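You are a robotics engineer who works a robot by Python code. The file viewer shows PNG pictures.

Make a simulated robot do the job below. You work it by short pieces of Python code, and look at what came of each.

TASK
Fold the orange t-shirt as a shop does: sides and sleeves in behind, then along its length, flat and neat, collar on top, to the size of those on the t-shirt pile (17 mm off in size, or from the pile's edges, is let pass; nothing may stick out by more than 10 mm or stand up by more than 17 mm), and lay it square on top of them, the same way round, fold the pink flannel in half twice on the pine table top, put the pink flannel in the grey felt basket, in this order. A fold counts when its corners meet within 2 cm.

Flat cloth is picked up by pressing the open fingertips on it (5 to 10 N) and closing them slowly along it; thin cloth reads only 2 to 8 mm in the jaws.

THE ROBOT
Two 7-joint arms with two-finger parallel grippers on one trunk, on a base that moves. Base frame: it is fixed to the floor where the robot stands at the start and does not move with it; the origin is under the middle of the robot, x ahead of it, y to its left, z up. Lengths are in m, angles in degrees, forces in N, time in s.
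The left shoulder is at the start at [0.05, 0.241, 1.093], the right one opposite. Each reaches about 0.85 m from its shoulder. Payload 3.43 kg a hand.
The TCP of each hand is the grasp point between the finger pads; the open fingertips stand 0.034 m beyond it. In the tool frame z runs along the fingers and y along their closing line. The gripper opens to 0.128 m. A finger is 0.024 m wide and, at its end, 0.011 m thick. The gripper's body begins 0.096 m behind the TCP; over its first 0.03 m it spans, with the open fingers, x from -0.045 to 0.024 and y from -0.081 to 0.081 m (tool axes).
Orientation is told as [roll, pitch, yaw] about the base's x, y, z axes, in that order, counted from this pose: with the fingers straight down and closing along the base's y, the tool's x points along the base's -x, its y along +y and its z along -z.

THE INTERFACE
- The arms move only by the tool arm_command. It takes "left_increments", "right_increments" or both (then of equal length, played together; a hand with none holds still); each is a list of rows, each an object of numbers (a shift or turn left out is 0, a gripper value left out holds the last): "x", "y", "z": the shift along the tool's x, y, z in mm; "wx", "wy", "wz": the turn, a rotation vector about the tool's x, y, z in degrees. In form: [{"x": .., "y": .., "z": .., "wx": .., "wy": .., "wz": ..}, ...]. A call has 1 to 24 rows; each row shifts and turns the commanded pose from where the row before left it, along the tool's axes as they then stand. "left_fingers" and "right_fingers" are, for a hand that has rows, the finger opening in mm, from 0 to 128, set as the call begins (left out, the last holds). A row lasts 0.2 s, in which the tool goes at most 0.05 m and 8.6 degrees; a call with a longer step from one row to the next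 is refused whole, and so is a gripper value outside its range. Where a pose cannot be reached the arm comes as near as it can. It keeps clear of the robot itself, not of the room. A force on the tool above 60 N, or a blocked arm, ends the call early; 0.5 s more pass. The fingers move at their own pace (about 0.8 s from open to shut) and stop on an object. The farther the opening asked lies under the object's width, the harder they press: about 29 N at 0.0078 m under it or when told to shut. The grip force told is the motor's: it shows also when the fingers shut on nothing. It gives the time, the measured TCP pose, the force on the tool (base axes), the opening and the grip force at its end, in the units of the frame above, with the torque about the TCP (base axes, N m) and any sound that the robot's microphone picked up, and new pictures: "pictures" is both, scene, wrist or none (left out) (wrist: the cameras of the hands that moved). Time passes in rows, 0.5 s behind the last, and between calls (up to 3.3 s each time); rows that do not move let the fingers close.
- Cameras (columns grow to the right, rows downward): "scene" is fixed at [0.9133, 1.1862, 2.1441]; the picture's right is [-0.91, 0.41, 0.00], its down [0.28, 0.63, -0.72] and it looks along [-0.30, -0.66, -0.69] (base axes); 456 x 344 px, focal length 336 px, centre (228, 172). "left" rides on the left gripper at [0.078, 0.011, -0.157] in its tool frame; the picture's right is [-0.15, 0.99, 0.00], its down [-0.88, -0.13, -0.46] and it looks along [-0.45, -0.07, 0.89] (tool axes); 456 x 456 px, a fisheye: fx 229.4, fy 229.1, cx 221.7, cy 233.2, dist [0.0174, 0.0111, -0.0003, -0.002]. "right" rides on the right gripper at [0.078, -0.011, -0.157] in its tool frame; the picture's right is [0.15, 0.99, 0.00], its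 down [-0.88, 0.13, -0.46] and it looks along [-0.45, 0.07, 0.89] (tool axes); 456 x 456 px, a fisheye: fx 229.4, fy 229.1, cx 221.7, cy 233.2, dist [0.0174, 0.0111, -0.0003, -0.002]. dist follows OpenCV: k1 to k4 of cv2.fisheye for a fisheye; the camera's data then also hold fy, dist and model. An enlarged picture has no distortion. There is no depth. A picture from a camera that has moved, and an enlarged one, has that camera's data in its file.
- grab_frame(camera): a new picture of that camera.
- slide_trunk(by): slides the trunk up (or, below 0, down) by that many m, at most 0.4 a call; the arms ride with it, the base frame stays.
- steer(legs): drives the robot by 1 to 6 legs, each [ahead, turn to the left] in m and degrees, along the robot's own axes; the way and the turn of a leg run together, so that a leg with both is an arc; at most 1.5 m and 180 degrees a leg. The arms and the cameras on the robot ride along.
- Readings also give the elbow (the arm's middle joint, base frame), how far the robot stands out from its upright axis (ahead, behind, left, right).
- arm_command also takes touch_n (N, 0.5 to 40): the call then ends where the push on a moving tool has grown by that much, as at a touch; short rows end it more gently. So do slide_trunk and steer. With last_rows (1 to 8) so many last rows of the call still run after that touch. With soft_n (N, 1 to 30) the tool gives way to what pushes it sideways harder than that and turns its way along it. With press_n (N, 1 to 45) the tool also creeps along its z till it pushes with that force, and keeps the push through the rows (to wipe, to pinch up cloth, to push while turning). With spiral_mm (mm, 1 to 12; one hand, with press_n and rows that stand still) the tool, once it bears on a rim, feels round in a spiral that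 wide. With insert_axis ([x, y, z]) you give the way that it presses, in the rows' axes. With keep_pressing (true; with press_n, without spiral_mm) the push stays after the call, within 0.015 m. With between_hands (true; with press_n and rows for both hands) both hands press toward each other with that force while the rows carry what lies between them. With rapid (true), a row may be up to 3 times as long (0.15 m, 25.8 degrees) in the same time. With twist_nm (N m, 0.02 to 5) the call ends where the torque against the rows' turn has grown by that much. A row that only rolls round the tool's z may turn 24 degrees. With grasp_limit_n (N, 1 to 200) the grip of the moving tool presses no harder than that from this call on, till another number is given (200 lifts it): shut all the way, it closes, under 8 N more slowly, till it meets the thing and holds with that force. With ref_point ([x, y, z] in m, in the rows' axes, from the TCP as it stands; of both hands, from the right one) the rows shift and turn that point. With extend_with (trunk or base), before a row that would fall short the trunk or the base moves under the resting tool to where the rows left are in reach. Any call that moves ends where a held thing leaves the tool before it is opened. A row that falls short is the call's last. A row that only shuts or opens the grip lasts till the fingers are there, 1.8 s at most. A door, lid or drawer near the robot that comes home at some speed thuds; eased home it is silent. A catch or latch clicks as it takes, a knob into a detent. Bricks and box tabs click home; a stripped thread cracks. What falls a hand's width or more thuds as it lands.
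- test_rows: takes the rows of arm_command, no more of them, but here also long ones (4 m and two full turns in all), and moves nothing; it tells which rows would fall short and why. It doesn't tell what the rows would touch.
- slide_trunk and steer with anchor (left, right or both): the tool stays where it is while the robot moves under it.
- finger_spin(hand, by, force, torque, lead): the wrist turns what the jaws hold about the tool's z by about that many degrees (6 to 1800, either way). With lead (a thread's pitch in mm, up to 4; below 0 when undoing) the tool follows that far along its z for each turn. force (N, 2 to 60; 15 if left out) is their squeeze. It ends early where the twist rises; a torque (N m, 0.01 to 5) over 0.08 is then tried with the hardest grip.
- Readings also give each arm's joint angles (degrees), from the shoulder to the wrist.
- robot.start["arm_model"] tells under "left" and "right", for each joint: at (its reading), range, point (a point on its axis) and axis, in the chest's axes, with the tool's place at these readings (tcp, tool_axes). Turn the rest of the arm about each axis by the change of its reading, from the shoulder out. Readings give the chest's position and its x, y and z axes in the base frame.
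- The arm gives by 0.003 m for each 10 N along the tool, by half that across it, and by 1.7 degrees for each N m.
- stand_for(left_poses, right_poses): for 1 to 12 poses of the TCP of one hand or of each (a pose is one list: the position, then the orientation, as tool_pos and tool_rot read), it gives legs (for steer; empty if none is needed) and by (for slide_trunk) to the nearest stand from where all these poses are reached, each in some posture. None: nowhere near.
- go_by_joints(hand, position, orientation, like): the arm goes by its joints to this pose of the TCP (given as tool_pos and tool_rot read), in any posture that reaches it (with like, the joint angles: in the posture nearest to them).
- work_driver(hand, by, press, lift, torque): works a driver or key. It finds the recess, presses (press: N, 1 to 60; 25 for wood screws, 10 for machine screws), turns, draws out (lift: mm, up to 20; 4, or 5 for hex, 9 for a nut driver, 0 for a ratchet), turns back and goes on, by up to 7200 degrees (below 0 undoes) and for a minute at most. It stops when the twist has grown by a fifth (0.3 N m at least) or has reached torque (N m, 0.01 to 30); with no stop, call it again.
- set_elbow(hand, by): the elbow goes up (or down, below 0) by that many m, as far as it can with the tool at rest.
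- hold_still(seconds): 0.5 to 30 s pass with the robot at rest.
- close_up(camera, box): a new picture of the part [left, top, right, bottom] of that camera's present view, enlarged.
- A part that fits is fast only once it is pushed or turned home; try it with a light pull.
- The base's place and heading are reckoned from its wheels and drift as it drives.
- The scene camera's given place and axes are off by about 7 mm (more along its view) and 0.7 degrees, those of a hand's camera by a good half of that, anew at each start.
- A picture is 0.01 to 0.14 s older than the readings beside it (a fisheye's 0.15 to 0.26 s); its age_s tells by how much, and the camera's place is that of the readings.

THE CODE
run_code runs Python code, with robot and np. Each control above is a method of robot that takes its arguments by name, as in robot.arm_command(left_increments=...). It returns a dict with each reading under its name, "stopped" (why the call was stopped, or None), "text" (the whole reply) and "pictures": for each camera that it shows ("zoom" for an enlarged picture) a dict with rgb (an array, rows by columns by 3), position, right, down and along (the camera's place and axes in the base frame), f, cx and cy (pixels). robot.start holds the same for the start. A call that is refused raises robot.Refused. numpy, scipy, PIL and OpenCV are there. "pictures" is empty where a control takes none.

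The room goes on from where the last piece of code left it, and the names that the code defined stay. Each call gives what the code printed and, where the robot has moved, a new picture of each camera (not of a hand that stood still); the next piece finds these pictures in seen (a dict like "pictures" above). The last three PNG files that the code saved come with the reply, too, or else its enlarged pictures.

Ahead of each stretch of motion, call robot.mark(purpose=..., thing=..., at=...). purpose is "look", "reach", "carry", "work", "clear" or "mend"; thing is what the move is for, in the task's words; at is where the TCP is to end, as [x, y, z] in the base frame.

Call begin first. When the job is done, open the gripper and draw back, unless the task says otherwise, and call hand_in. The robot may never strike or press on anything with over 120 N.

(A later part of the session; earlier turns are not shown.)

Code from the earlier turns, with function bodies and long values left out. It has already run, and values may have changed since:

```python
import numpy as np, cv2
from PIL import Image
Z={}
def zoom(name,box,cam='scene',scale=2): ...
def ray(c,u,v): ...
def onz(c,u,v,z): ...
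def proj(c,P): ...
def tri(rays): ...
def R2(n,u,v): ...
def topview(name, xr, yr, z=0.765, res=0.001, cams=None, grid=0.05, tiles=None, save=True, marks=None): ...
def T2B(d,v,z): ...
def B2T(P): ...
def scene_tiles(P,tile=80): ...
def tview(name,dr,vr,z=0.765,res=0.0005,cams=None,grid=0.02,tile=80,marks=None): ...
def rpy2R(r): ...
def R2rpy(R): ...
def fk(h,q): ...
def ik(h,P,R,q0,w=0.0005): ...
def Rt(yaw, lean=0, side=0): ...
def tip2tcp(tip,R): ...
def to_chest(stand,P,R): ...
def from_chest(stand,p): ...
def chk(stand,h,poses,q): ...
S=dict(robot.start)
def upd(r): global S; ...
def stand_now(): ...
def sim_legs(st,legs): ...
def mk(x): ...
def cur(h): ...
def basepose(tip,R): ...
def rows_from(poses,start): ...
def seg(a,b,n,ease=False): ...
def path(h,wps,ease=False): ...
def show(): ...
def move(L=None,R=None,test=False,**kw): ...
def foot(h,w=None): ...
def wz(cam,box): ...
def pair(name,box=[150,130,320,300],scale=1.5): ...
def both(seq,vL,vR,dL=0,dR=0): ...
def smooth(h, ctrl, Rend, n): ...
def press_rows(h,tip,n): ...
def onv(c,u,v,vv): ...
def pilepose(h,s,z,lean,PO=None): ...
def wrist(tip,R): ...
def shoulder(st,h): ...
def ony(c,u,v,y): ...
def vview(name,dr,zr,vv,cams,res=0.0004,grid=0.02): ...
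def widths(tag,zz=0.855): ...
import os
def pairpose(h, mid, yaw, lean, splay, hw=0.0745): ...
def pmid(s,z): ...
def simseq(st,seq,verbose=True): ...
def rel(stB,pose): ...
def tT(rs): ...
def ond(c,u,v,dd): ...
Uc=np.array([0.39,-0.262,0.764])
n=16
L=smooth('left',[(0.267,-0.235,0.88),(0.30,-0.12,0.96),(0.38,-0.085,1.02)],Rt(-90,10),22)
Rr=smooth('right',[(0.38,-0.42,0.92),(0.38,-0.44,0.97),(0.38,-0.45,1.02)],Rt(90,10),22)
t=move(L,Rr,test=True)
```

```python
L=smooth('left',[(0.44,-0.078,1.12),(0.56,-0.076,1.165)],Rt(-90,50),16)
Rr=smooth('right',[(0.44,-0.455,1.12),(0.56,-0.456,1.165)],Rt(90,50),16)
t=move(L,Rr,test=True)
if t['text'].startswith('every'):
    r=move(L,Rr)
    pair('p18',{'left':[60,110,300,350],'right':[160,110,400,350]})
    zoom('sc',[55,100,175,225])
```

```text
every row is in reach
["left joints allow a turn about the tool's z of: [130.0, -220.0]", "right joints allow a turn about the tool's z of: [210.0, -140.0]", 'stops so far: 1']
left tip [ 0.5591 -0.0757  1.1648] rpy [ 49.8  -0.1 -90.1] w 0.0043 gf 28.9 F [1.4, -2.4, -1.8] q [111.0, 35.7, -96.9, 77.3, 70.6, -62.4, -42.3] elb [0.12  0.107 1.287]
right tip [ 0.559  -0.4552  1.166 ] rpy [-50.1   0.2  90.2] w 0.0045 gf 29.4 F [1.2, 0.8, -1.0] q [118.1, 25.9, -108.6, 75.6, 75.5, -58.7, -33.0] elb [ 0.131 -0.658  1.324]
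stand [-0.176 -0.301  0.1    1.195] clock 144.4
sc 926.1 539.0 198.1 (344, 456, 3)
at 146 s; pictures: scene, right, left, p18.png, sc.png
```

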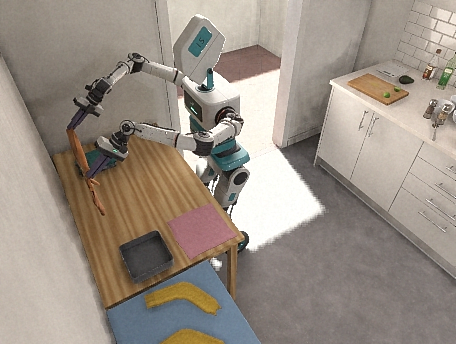

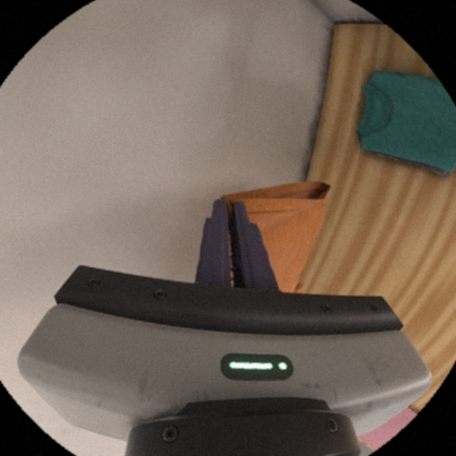

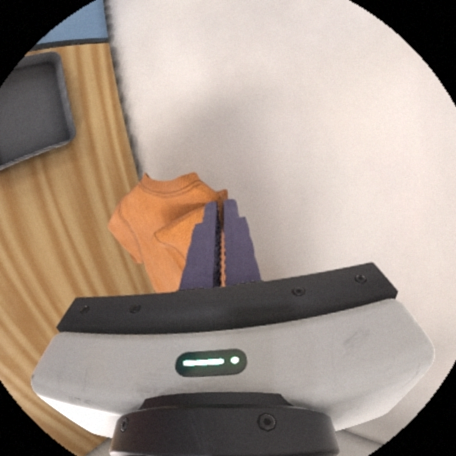

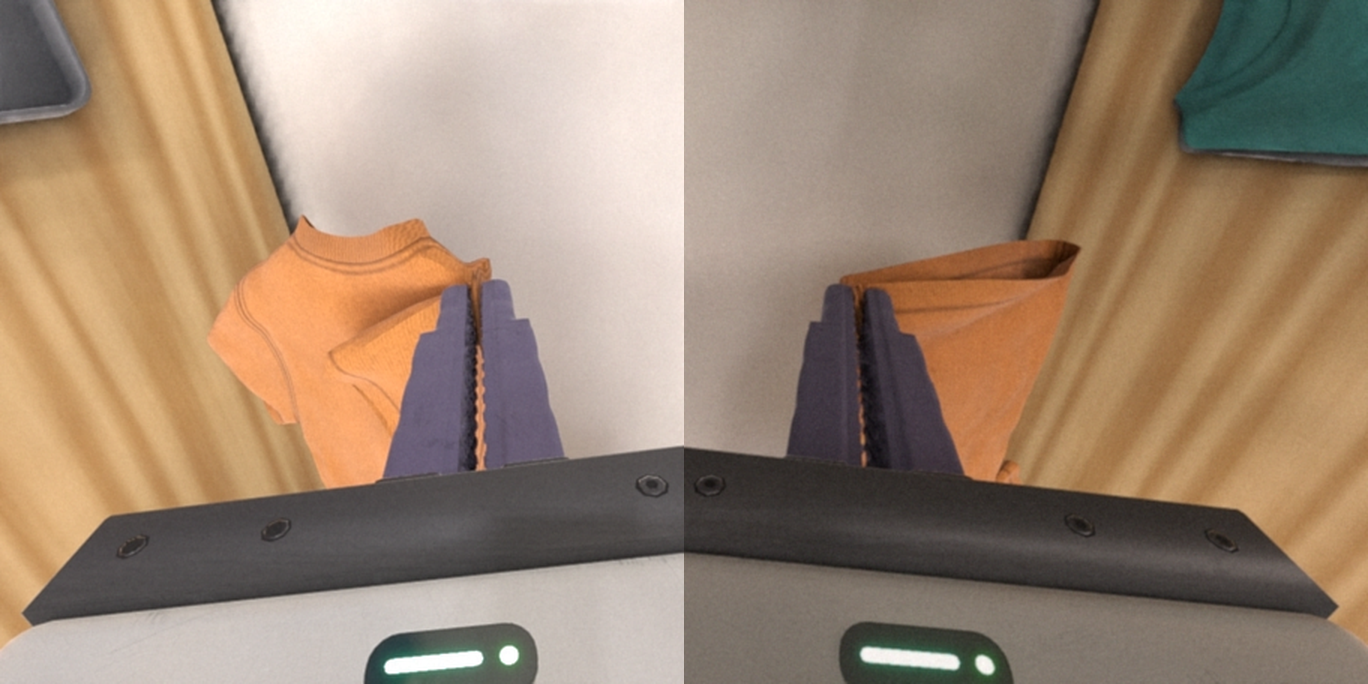

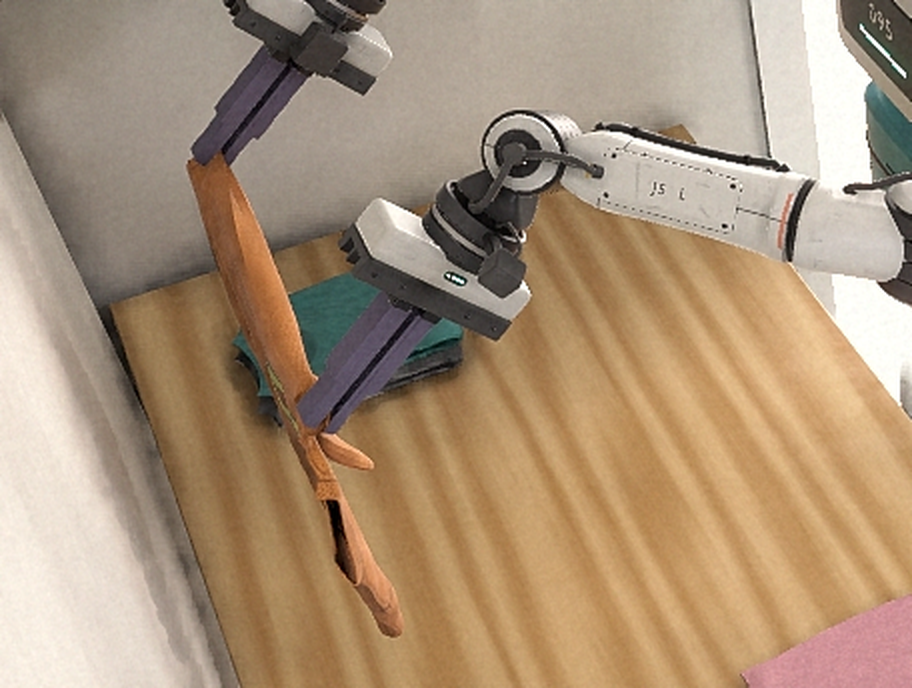

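```python
a=wz('left',[100,160,250,300]); b=wz('right',[210,160,340,290]); Z['a']=a;Z['b']=b
Image.fromarray(np.hstack([cv2.resize(a['rgb'],(800,800),interpolation=cv2.INTER_CUBIC),cv2.resize(b['rgb'],(800,800),interpolation=cv2.INTER_CUBIC)])).save('hem.png')
s=wz('scene',[58,120,112,185]); Image.fromarray(cv2.resize(s['rgb'],(1140,860),interpolation=cv2.INTER_CUBIC)).save('sh.png')
```

```text
at 146 s; pictures: hem.png, sh.png
```

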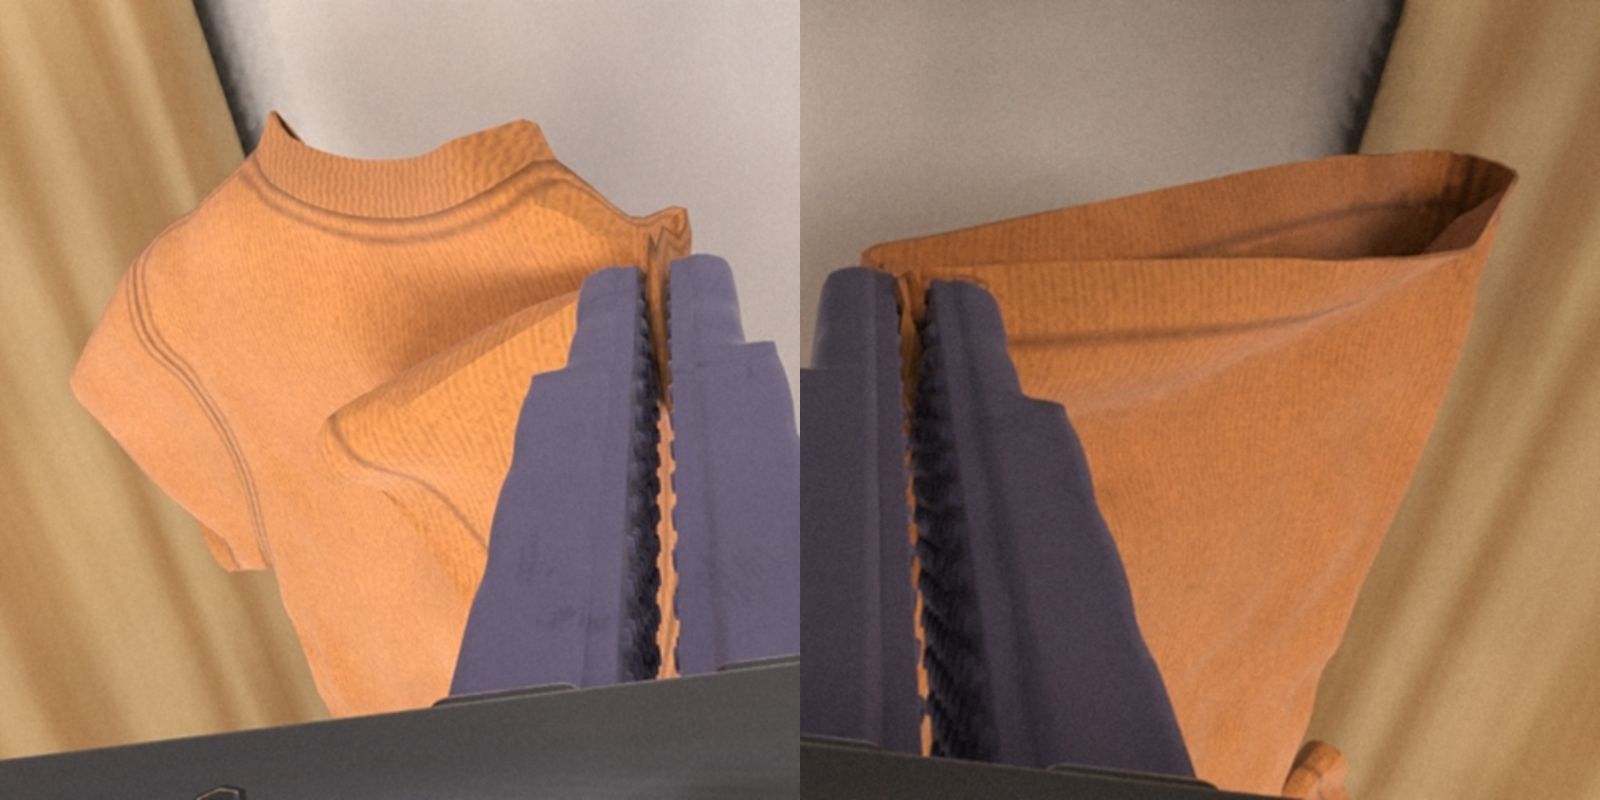

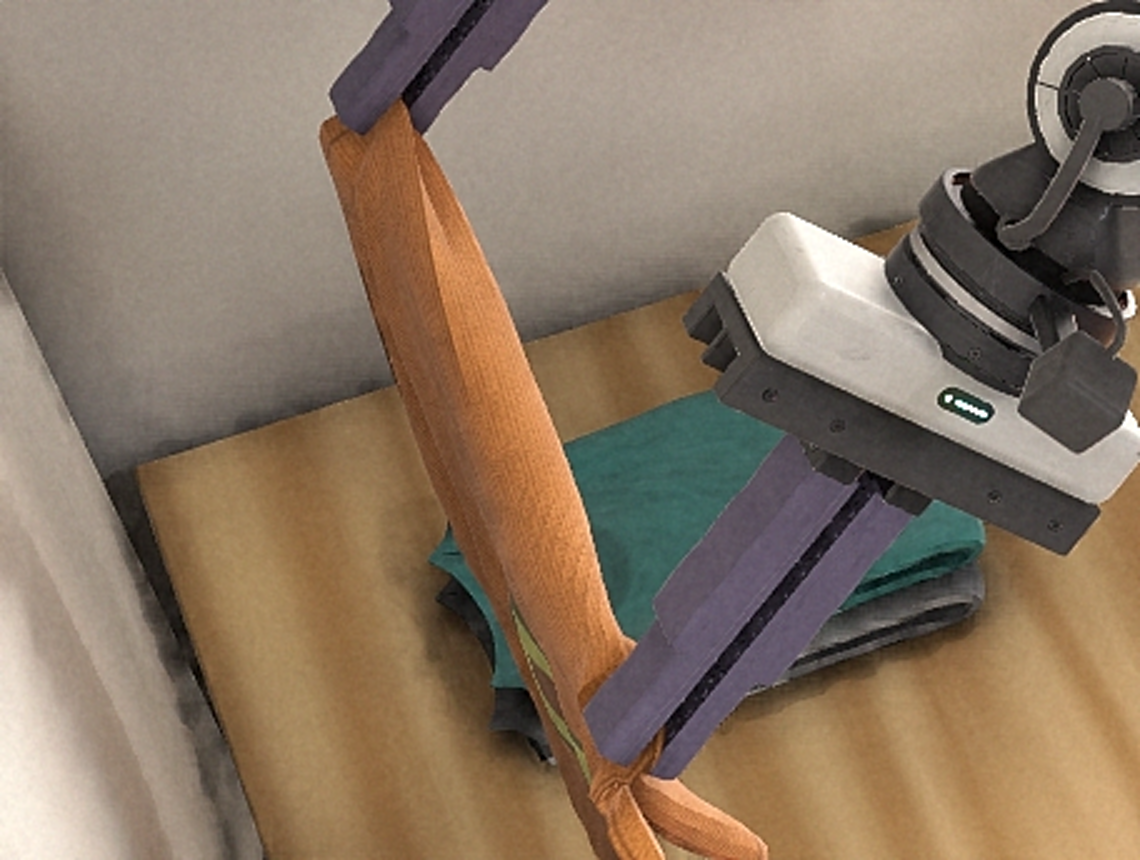

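```python
print(onv(Z['b'],(1515-800)*456/800,175*456/800,-0.475))
n=24; L=[];Rr=[]
for i in range(1,n+1):
    s=i/n; s=0.65*s+0.35*(0.5-0.5*np.cos(np.pi*s))
    z=1.165-0.391*(1.06*s-0.06*s*s); ln=50-35*s
    L.append((np.array([0.56-0.37*s,-0.075+0.002*min(1,4*s),z]),Rt(-90-4*s,ln)))
    Rr.append((np.array([0.56-0.40*s,-0.456-0.001*min(1,4*s),z]),Rt(90-4*s,ln)))
t=move(L,Rr,test=True)
if t['text'].startswith('every'):
    robot.mark(purpose='mend',thing='orange t-shirt',at=basepose(*L[-1])[0])
    r=move(L,Rr)
    pair('p19',{'left':[160,110,420,370],'right':[40,110,300,370]})
    zoom('sc',[90,130,210,232])
```

```text
[ 0.55789124 -0.475       0.95453765]
every row is in reach
["left joints allow a turn about the tool's z of: [180.0, -260.0]", "right joints allow a turn about the tool's z of: [240.0, -210.0]", 'stops so far: 1']
left tip [ 0.1914 -0.0724  0.773 ] rpy [ 15.5   1.3 -93.8] w 0.0043 gf 29.3 F [1.2, -2.1, 2.4] q [82.0, 56.8, -118.5, 129.9, 45.5, -65.4, -7.2] elb [0.054 0.191 1.159]
right tip [ 0.1614 -0.4548  0.7735] rpy [-15.2  -1.4  86.2] w 0.0045 gf 29.0 F [1.1, 1.5, 0.3] q [88.4, 38.2, -127.2, 132.6, 44.8, -67.6, 22.5] elb [ 0.127 -0.719  1.175]
stand [-0.176 -0.301  0.1    1.194] clock 151.0
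sc 1134.9 491.1 141.6 (344, 456, 3)
at 151 s; pictures: scene, right, left, p19.png, sc.png
```

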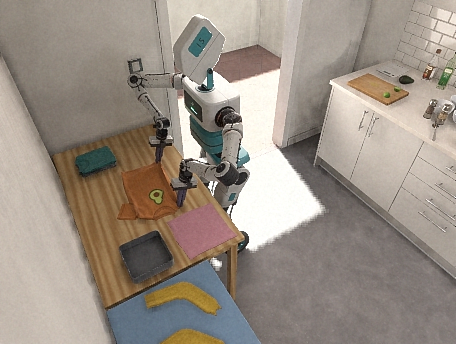

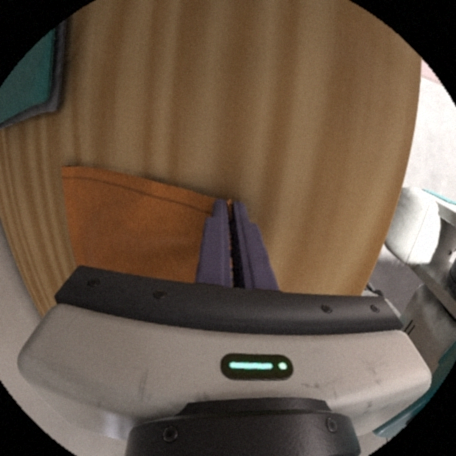

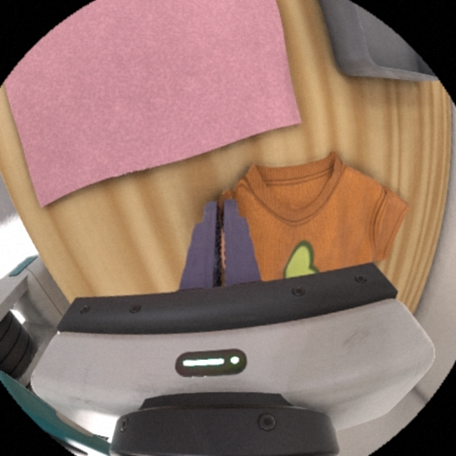

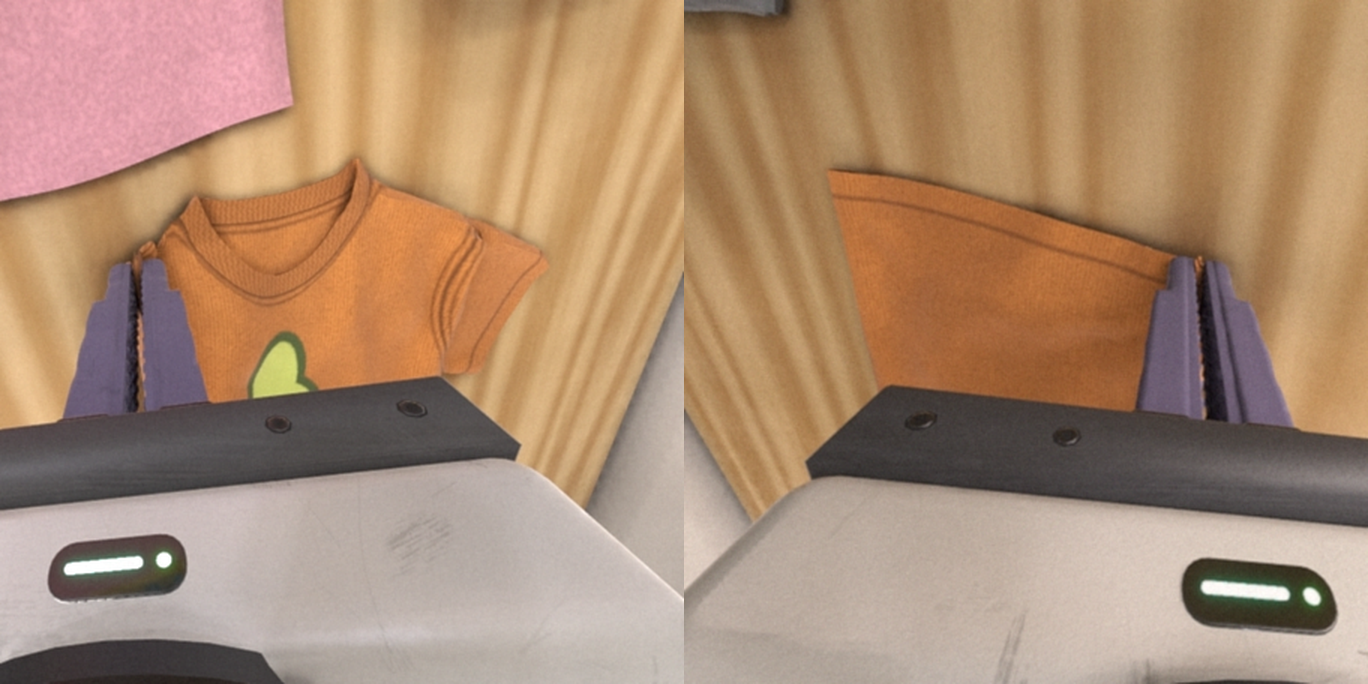

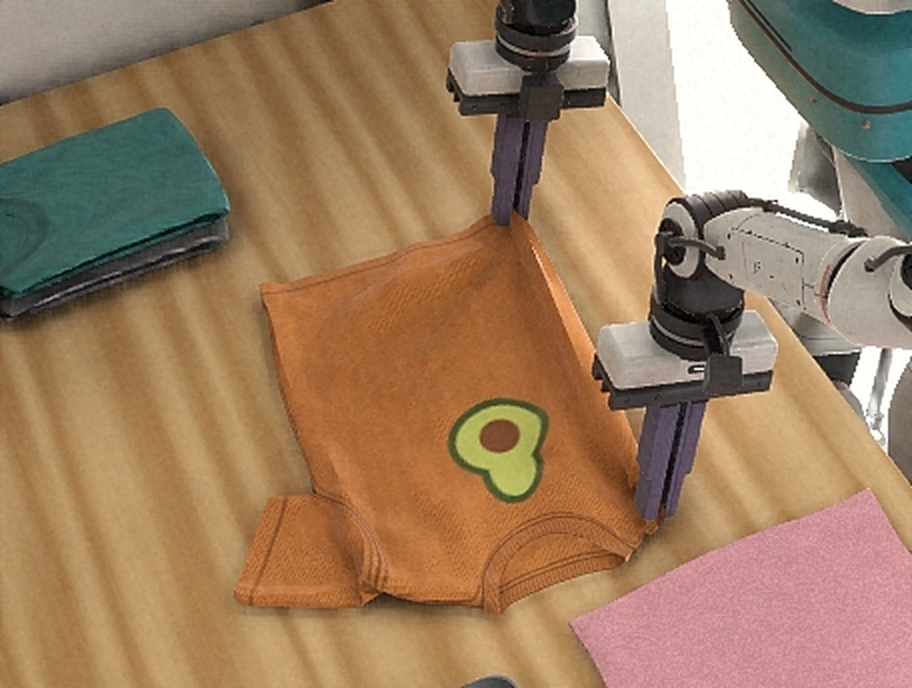

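```python
tview('shirtT',(0.10,0.60),(-0.54,0.02),z=0.763,res=0.0006,tile=None);
c=wz('right',[40,130,260,300]); tview('wR',(0.12,0.48),(-0.54,-0.30),z=0.763,res=0.0004,cams=[c]);
a=wz('right',[50,145,140,235]); b=wz('right',[170,155,260,245])
Image.fromarray(np.hstack([cv2.resize(a['rgb'],(700,700),interpolation=cv2.INTER_CUBIC),cv2.resize(b['rgb'],(700,700),interpolation=cv2.INTER_CUBIC)])).save('hem.png')
```

```text
at 151 s; pictures: shirtT.png, wR.png, hem.png
```

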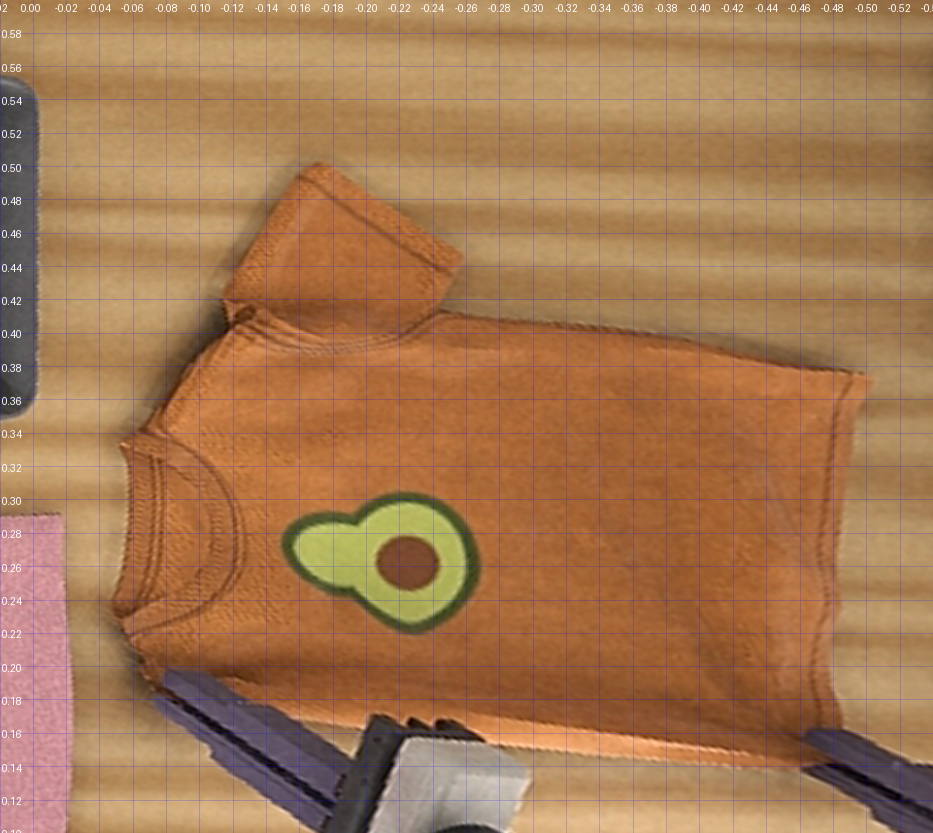

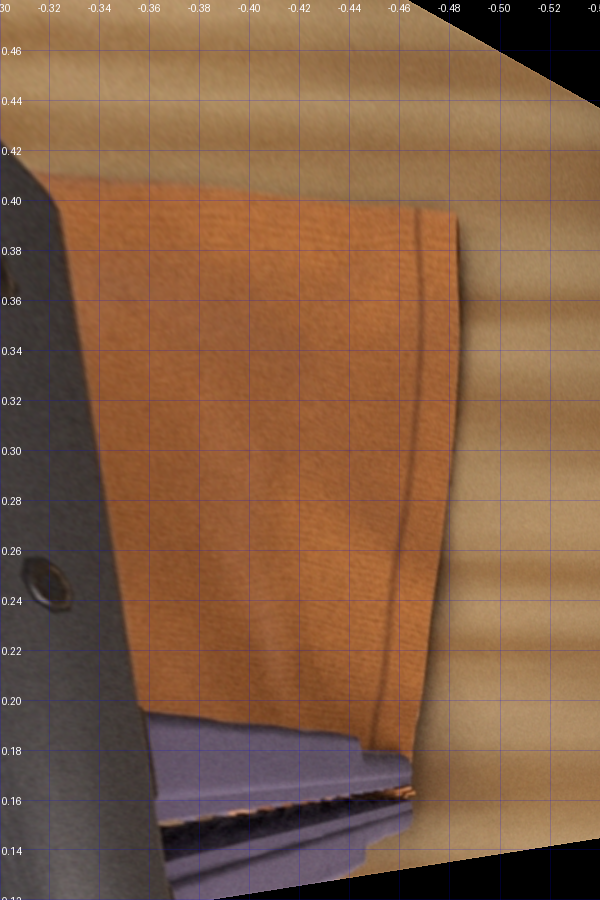

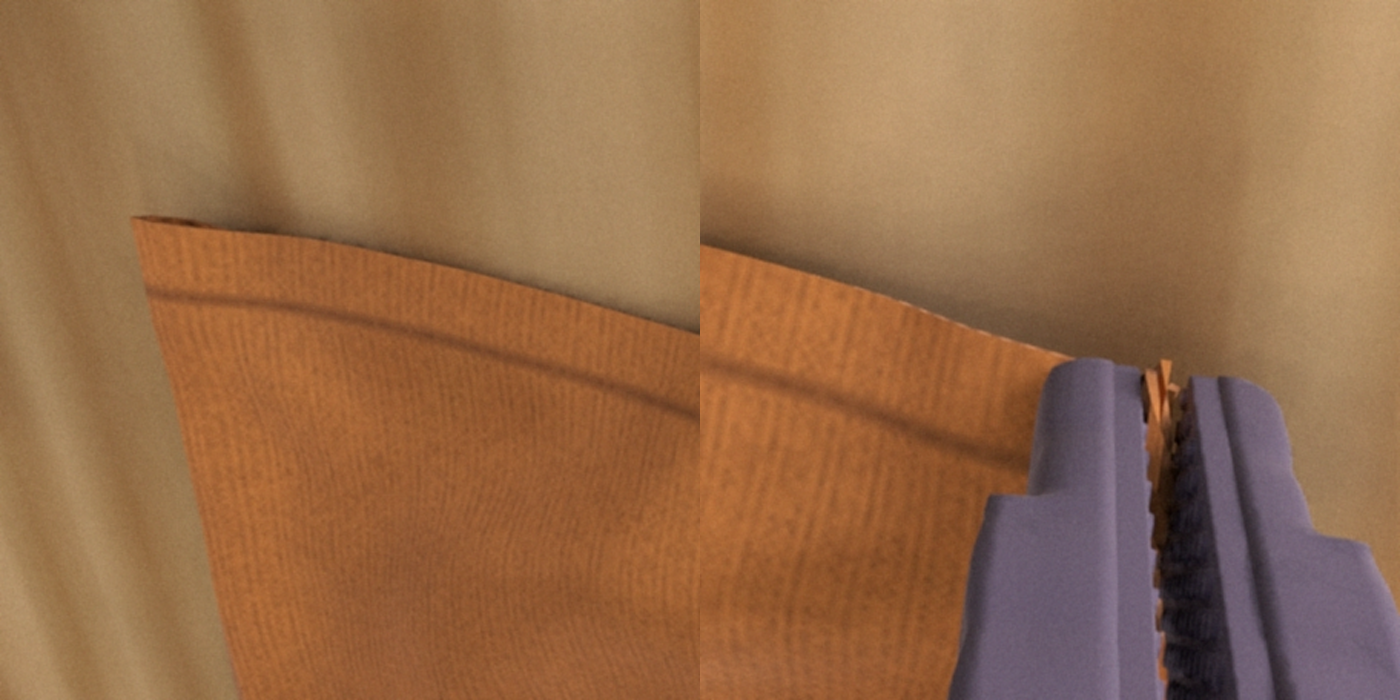

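```python
n=16; L=[];Rr=[]
tl,_=cur('left'); tr,_=cur('right')
for i in range(1,n+1):
    s=i/n; s=0.5*s+0.5*(0.5-0.5*np.cos(np.pi*s))
    h=0.05*np.sin(np.pi*s**0.8)
    L.append((np.array([0.191-0.081*s,-0.0724-0.002*s,0.773+h]),Rt(-94+8*s,15-10*s)))
    Rr.append((np.array([0.161-0.022*s,-0.455-0.004*s,0.7735+h]),Rt(86+8*s,15-8*s)))
t=move(L,Rr,test=True)
if t['text'].startswith('every'):
    r=move(L,Rr)
    tview('shirtT',(0.06,0.56),(-0.54,0.02),z=0.763,res=0.0006,tile=None);
    pair('p19',{'left':[180,120,420,340],'right':[50,120,280,340]})
```

```text
every row is in reach
["left joints allow a turn about the tool's z of: [180.0, -180.0]", "right joints allow a turn about the tool's z of: [220.0, -190.0]", 'stops so far: 1']
left tip [ 0.1103 -0.074   0.7733] rpy [  5.1  -0.3 -86.2] w 0.0043 gf 29.5 F [1.4, -3.6, 3.2] q [81.2, 59.4, -119.2, 136.8, 53.1, -69.0, 0.1] elb [0.042 0.2   1.157]
right tip [ 0.1383 -0.459   0.7738] rpy [-7.   0.3 93.7] w 0.0043 gf 28.7 F [-0.5, 2.5, 0.0] q [90.7, 39.2, -126.7, 131.3, 56.9, -64.2, 7.9] elb [ 0.125 -0.724  1.185]
stand [-0.176 -0.301  0.1    1.193] clock 154.7
at 156 s; pictures: scene, right, left, shirtT.png, p19.png
```

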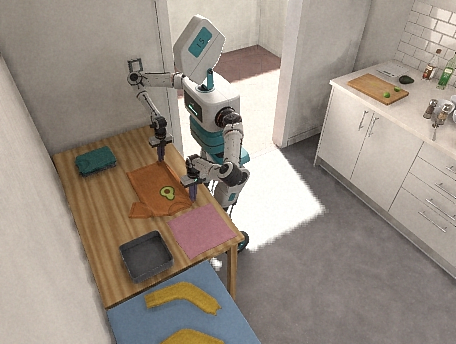

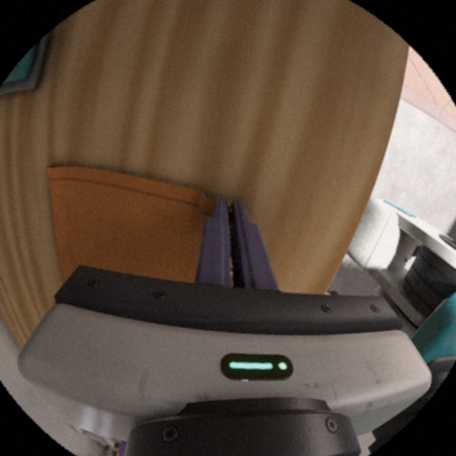

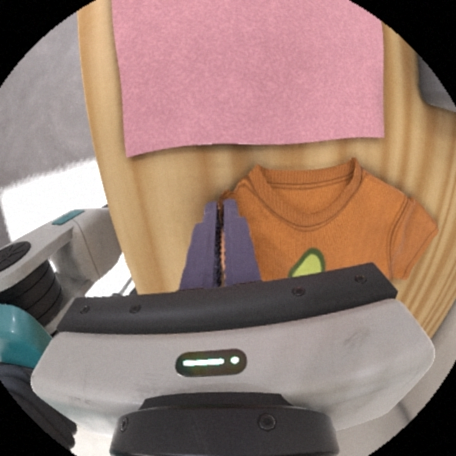

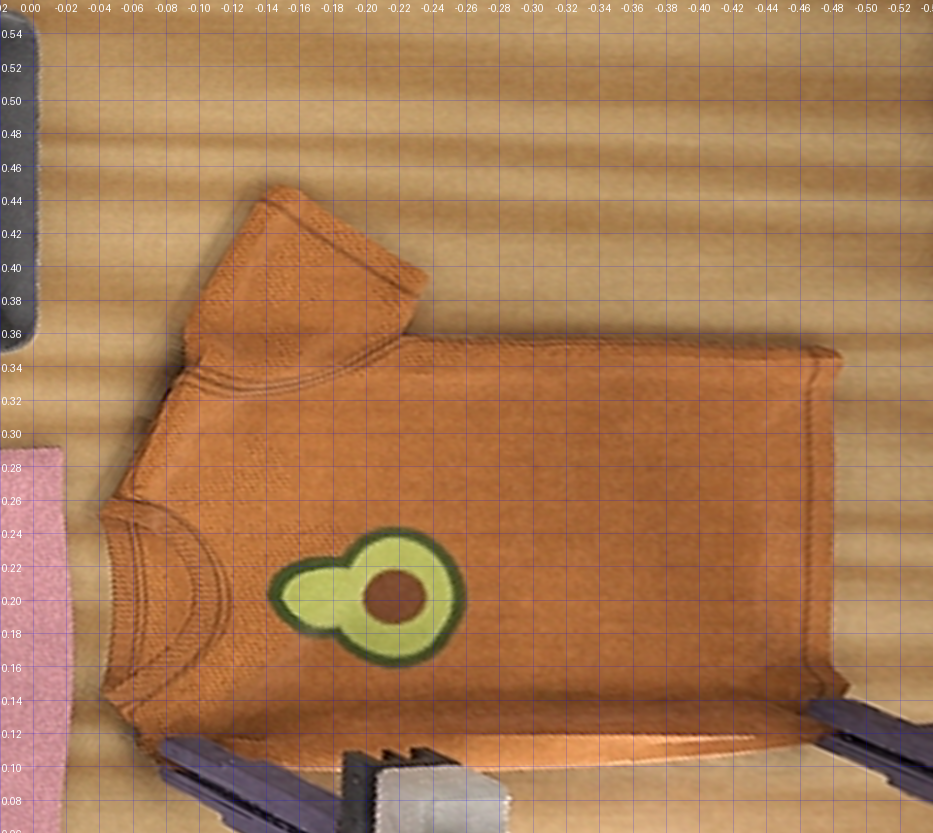

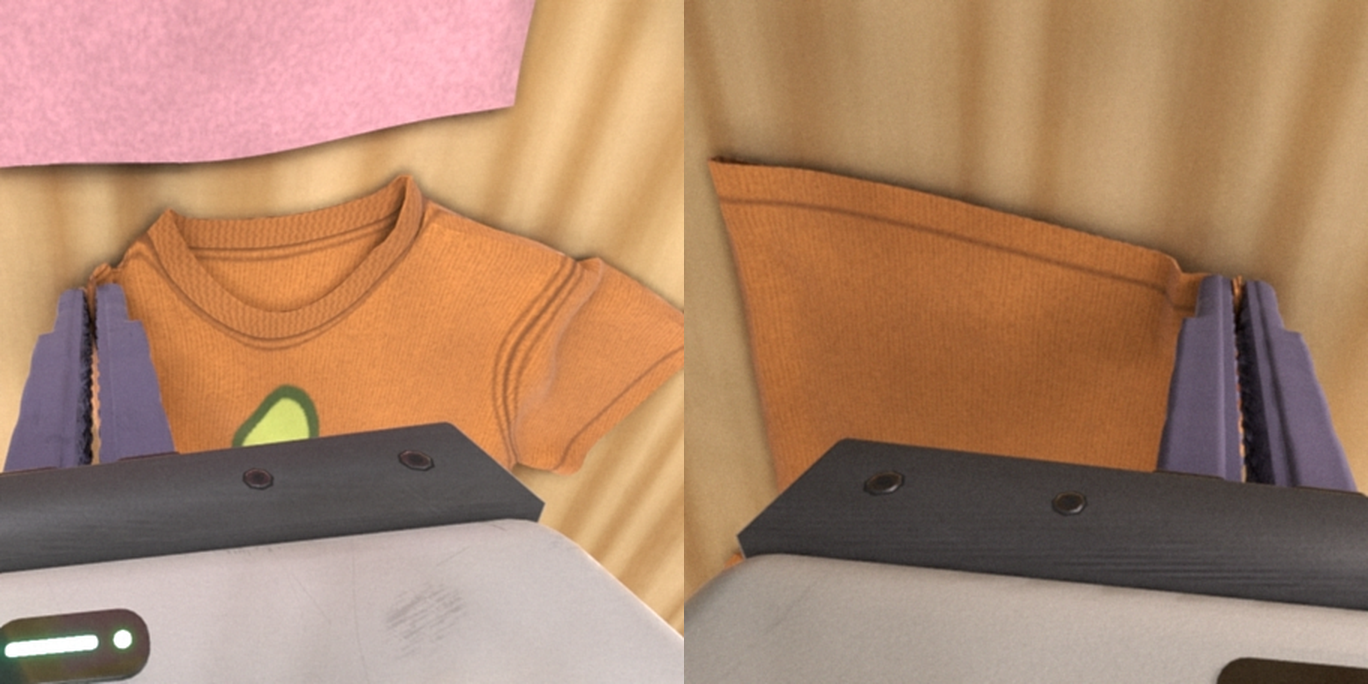

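```python
sq=[(0,0.001,0),(-0.001,0.003,0),(-0.004,0.005,0),(-0.009,0.007,0),(-0.015,0.010,0),(-0.02,0.018,-1),(-0.02,0.032,-2),(-0.012,0.05,-3),(0.005,0.065,-5),(0.03,0.07,-5)]
L=[(np.array([0.110+a,-0.074,0.7735+b]),Rt(-86-4*i/9,5+c)) for i,(a,b,c) in enumerate(sq)]
Rr=[(np.array([0.138+a,-0.459,0.774+b]),Rt(94-4*i/9,7+c)) for i,(a,b,c) in enumerate(sq)]
t=move(L,Rr,test=True)
if t['text'].startswith('every'):
    robot.mark(purpose='clear',thing='orange t-shirt',at=basepose(*L[-1])[0])
    r=move(L,Rr,left_fingers=48,right_fingers=48)
    pair('p20',{'left':[140,130,360,330],'right':[90,120,310,320]})
    zoom('sc',[110,135,210,225])
```

```text
every row is in reach
["left joints allow a turn about the tool's z of: [160.0, -190.0]", "right joints allow a turn about the tool's z of: [180.0, -170.0]", 'stops so far: 1']
left tip [ 0.1407 -0.0739  0.8439] rpy [ -0.5   0.  -89.8] w 0.0475 gf 0.1 F [-1.1, 0.8, 1.5] q [93.3, 59.2, -112.3, 132.5, 78.4, -74.8, -15.4] elb [0.048 0.198 1.197]
right tip [ 0.1686 -0.4589  0.8442] rpy [-1.6  0.2 90. ] w 0.0481 gf 0.1 F [0.0, 0.9, 0.7] q [100.6, 41.2, -119.0, 126.7, 81.4, -67.8, -4.5] elb [ 0.117 -0.732  1.23 ]
stand [-0.176 -0.301  0.1    1.195] clock 158.1
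sc 1286.3 487.9 141.4 (344, 456, 3)
at 158 s; pictures: scene, right, left, p20.png, sc.png
```

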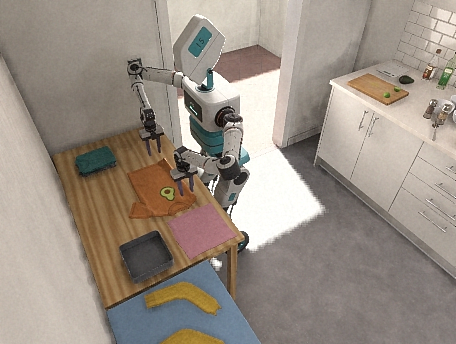

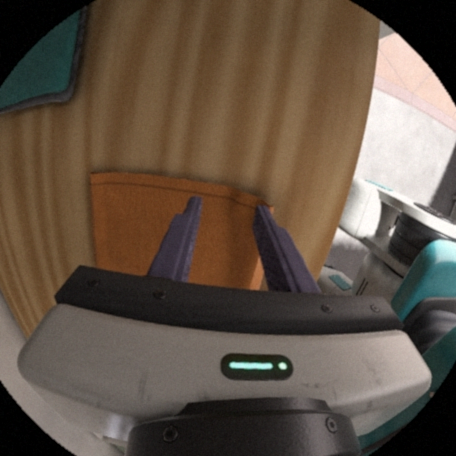

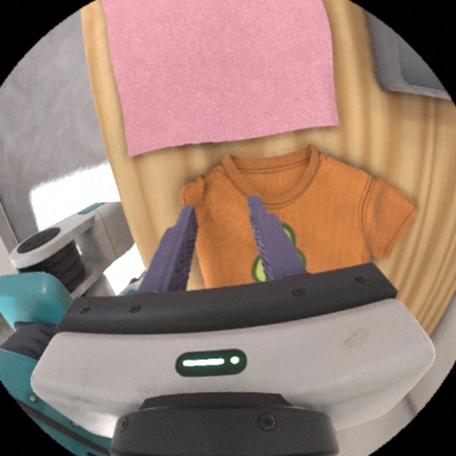

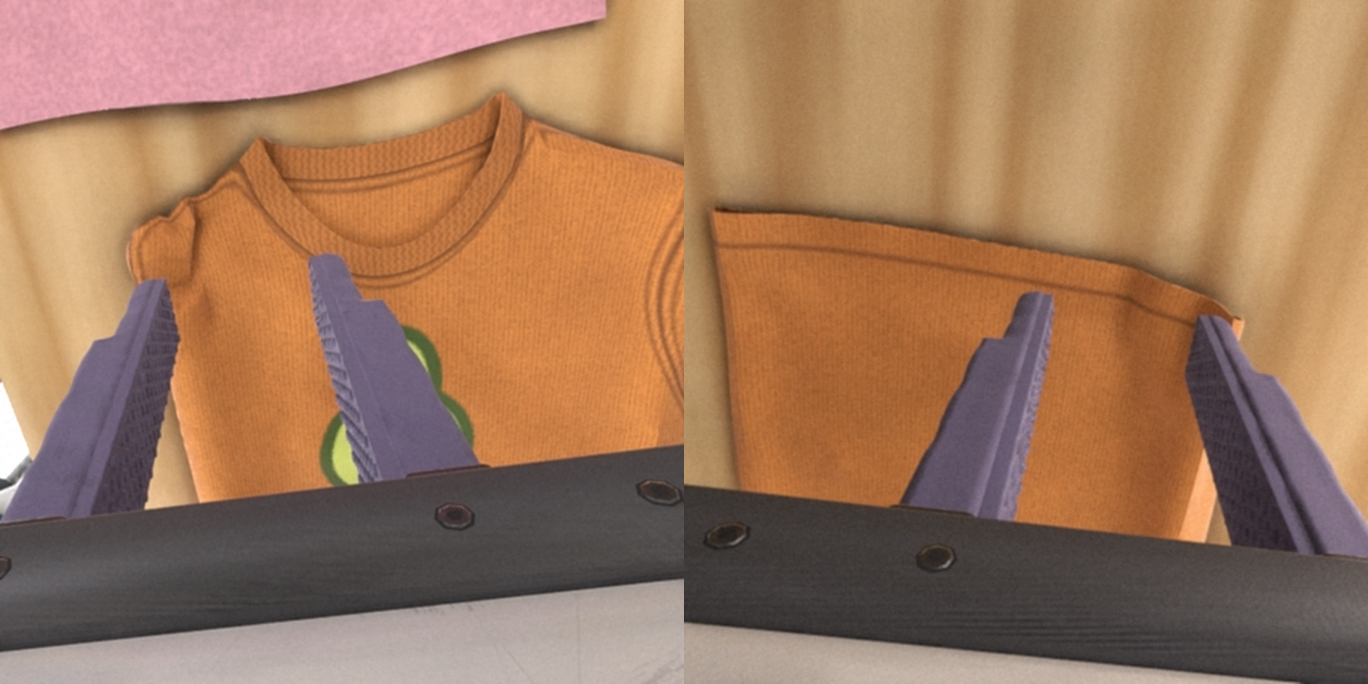

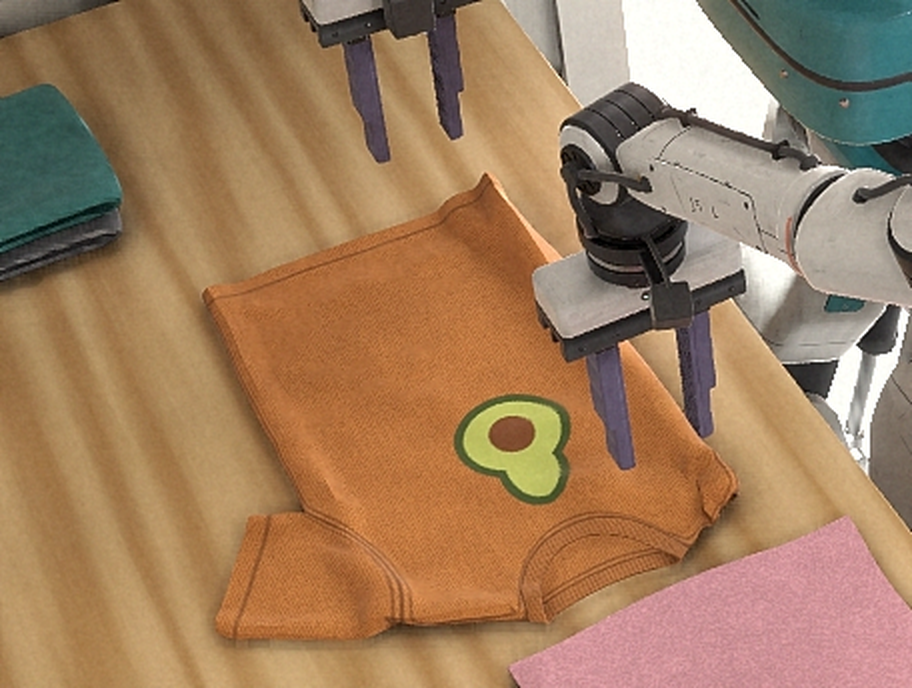

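```python
a=wz('left',[170,155,246,231]); b=wz('right',[215,170,291,246]); s=wz('scene',[178,185,208,210]); s2=wz('scene',[152,148,182,173])
Image.fromarray(np.vstack([np.hstack([cv2.resize(a['rgb'],(600,600),interpolation=cv2.INTER_CUBIC),cv2.resize(b['rgb'],(600,600),interpolation=cv2.INTER_CUBIC)]),np.hstack([cv2.resize(s['rgb'],(600,452),interpolation=cv2.INTER_CUBIC),cv2.resize(s2['rgb'],(600,452),interpolation=cv2.INTER_CUBIC)])])).save('hem.png')
cR3=wz('right',[70,120,310,320]); cL3=wz('left',[160,110,430,320])
tview('wR',(0.07,0.41),(-0.52,-0.26),z=0.764,res=0.0004,cams=[cR3],grid=0.02);
tview('wL',(0.06,0.48),(-0.28,0.0),z=0.764,res=0.0004,cams=[cL3],grid=0.02);
```

```text
at 158 s; pictures: hem.png, wR.png, wL.png
```

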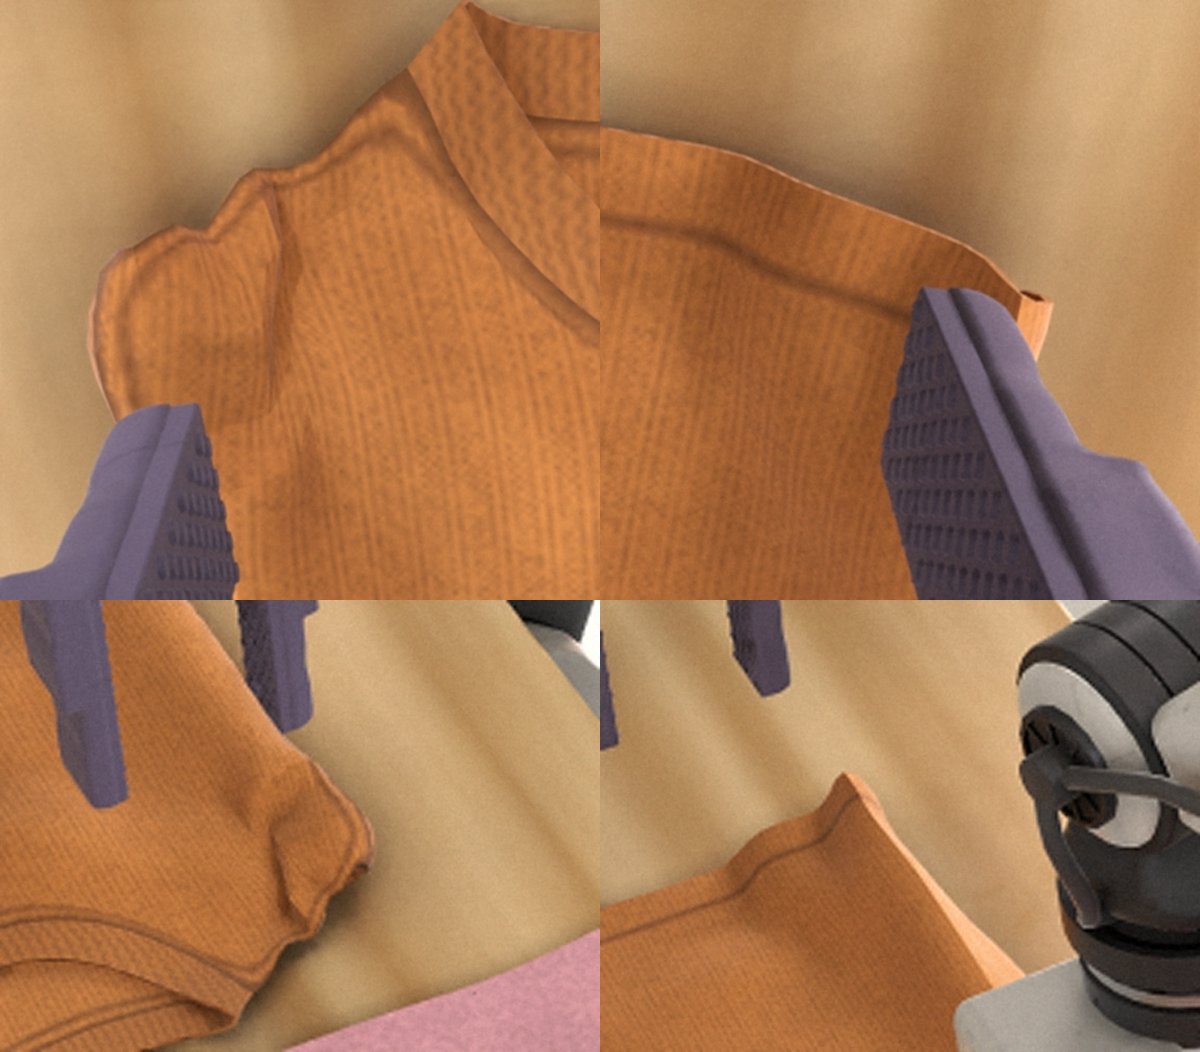

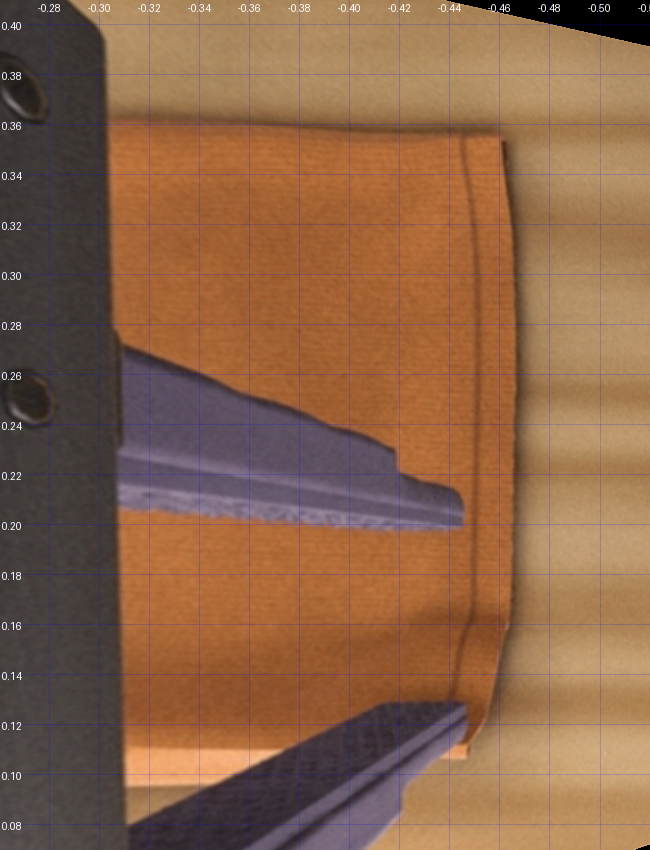

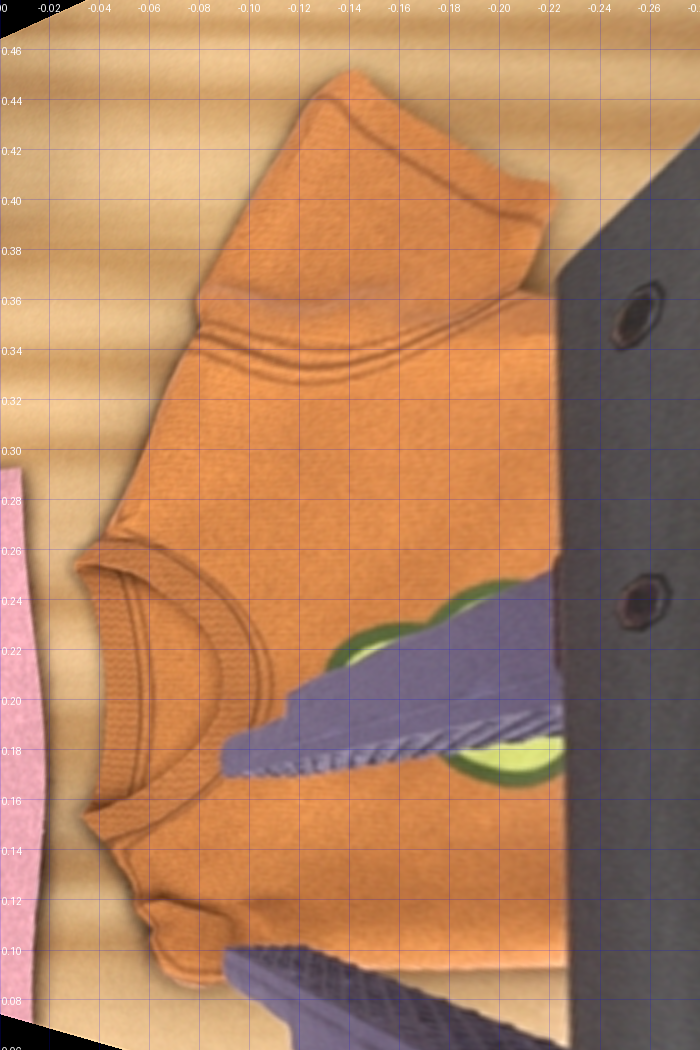

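```python
L=smooth('left',[(0.29,-0.072,0.845),(0.29,-0.072,0.79)],Rt(-90),8)
Rr=smooth('right',[(0.285,-0.452,0.845),(0.285,-0.452,0.79)],Rt(90),8)
robot.mark(purpose='reach',thing='orange t-shirt',at=basepose(np.array([0.29,-0.072,0.7625]),Rt(-90))[0])
r=move(L,Rr,left_fingers=44,right_fingers=44)
cR3=wz('right',[120,140,380,320]); cL3=wz('left',[70,110,380,320])
tview('wR',(0.08,0.40),(-0.50,-0.32),z=0.764,res=0.0004,cams=[cR3],grid=0.02,marks=foot('right'));
tview('wL',(0.06,0.48),(-0.22,0.0),z=0.764,res=0.0004,cams=[cL3],grid=0.02,marks=foot('left'));
Image.fromarray(np.hstack([np.array(Image.open('wL.png')),np.pad(np.array(Image.open('wR.png')),((200,50),(0,0),(0,0)))[:1050]])).save('both.png'); os.remove('wL.png'); os.remove('wR.png')
a=wz('right',[130,160,210,240]); b=wz('right',[310,180,390,260]); s=wz('scene',[122,160,150,210])
Image.fromarray(np.hstack([cv2.resize(a['rgb'],(700,700),interpolation=cv2.INTER_CUBIC),cv2.resize(b['rgb'],(700,700),interpolation=cv2.INTER_CUBIC)])).save('hem.png')
Image.fromarray(cv2.resize(s['rgb'],(912,688),interpolation=cv2.INTER_CUBIC)).save('sh.png')
```

```text
["left joints allow a turn about the tool's z of: [130.0, -210.0]", "right joints allow a turn about the tool's z of: [190.0, -140.0]", 'stops so far: 1']
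left tip [ 0.2899 -0.0714  0.7895] rpy [ -0.1  -0.1 -89.9] w 0.0436 gf 0.0 F [-0.4, 0.6, 2.4] q [86.8, 43.3, -110.3, 95.9, 85.2, -67.9, -36.1] elb [0.111 0.141 1.174]
right tip [ 0.2848 -0.4517  0.7895] rpy [-0.1  0.3 90.1] w 0.0439 gf 0.0 F [-1.1, -0.2, 0.3] q [91.7, 30.8, -117.3, 95.1, 88.9, -63.8, -25.7] elb [ 0.15  -0.683  1.193]
stand [-0.176 -0.301  0.1    1.194] clock 160.2
at 160 s; pictures: scene, right, left, both.png, hem.png, sh.png
```

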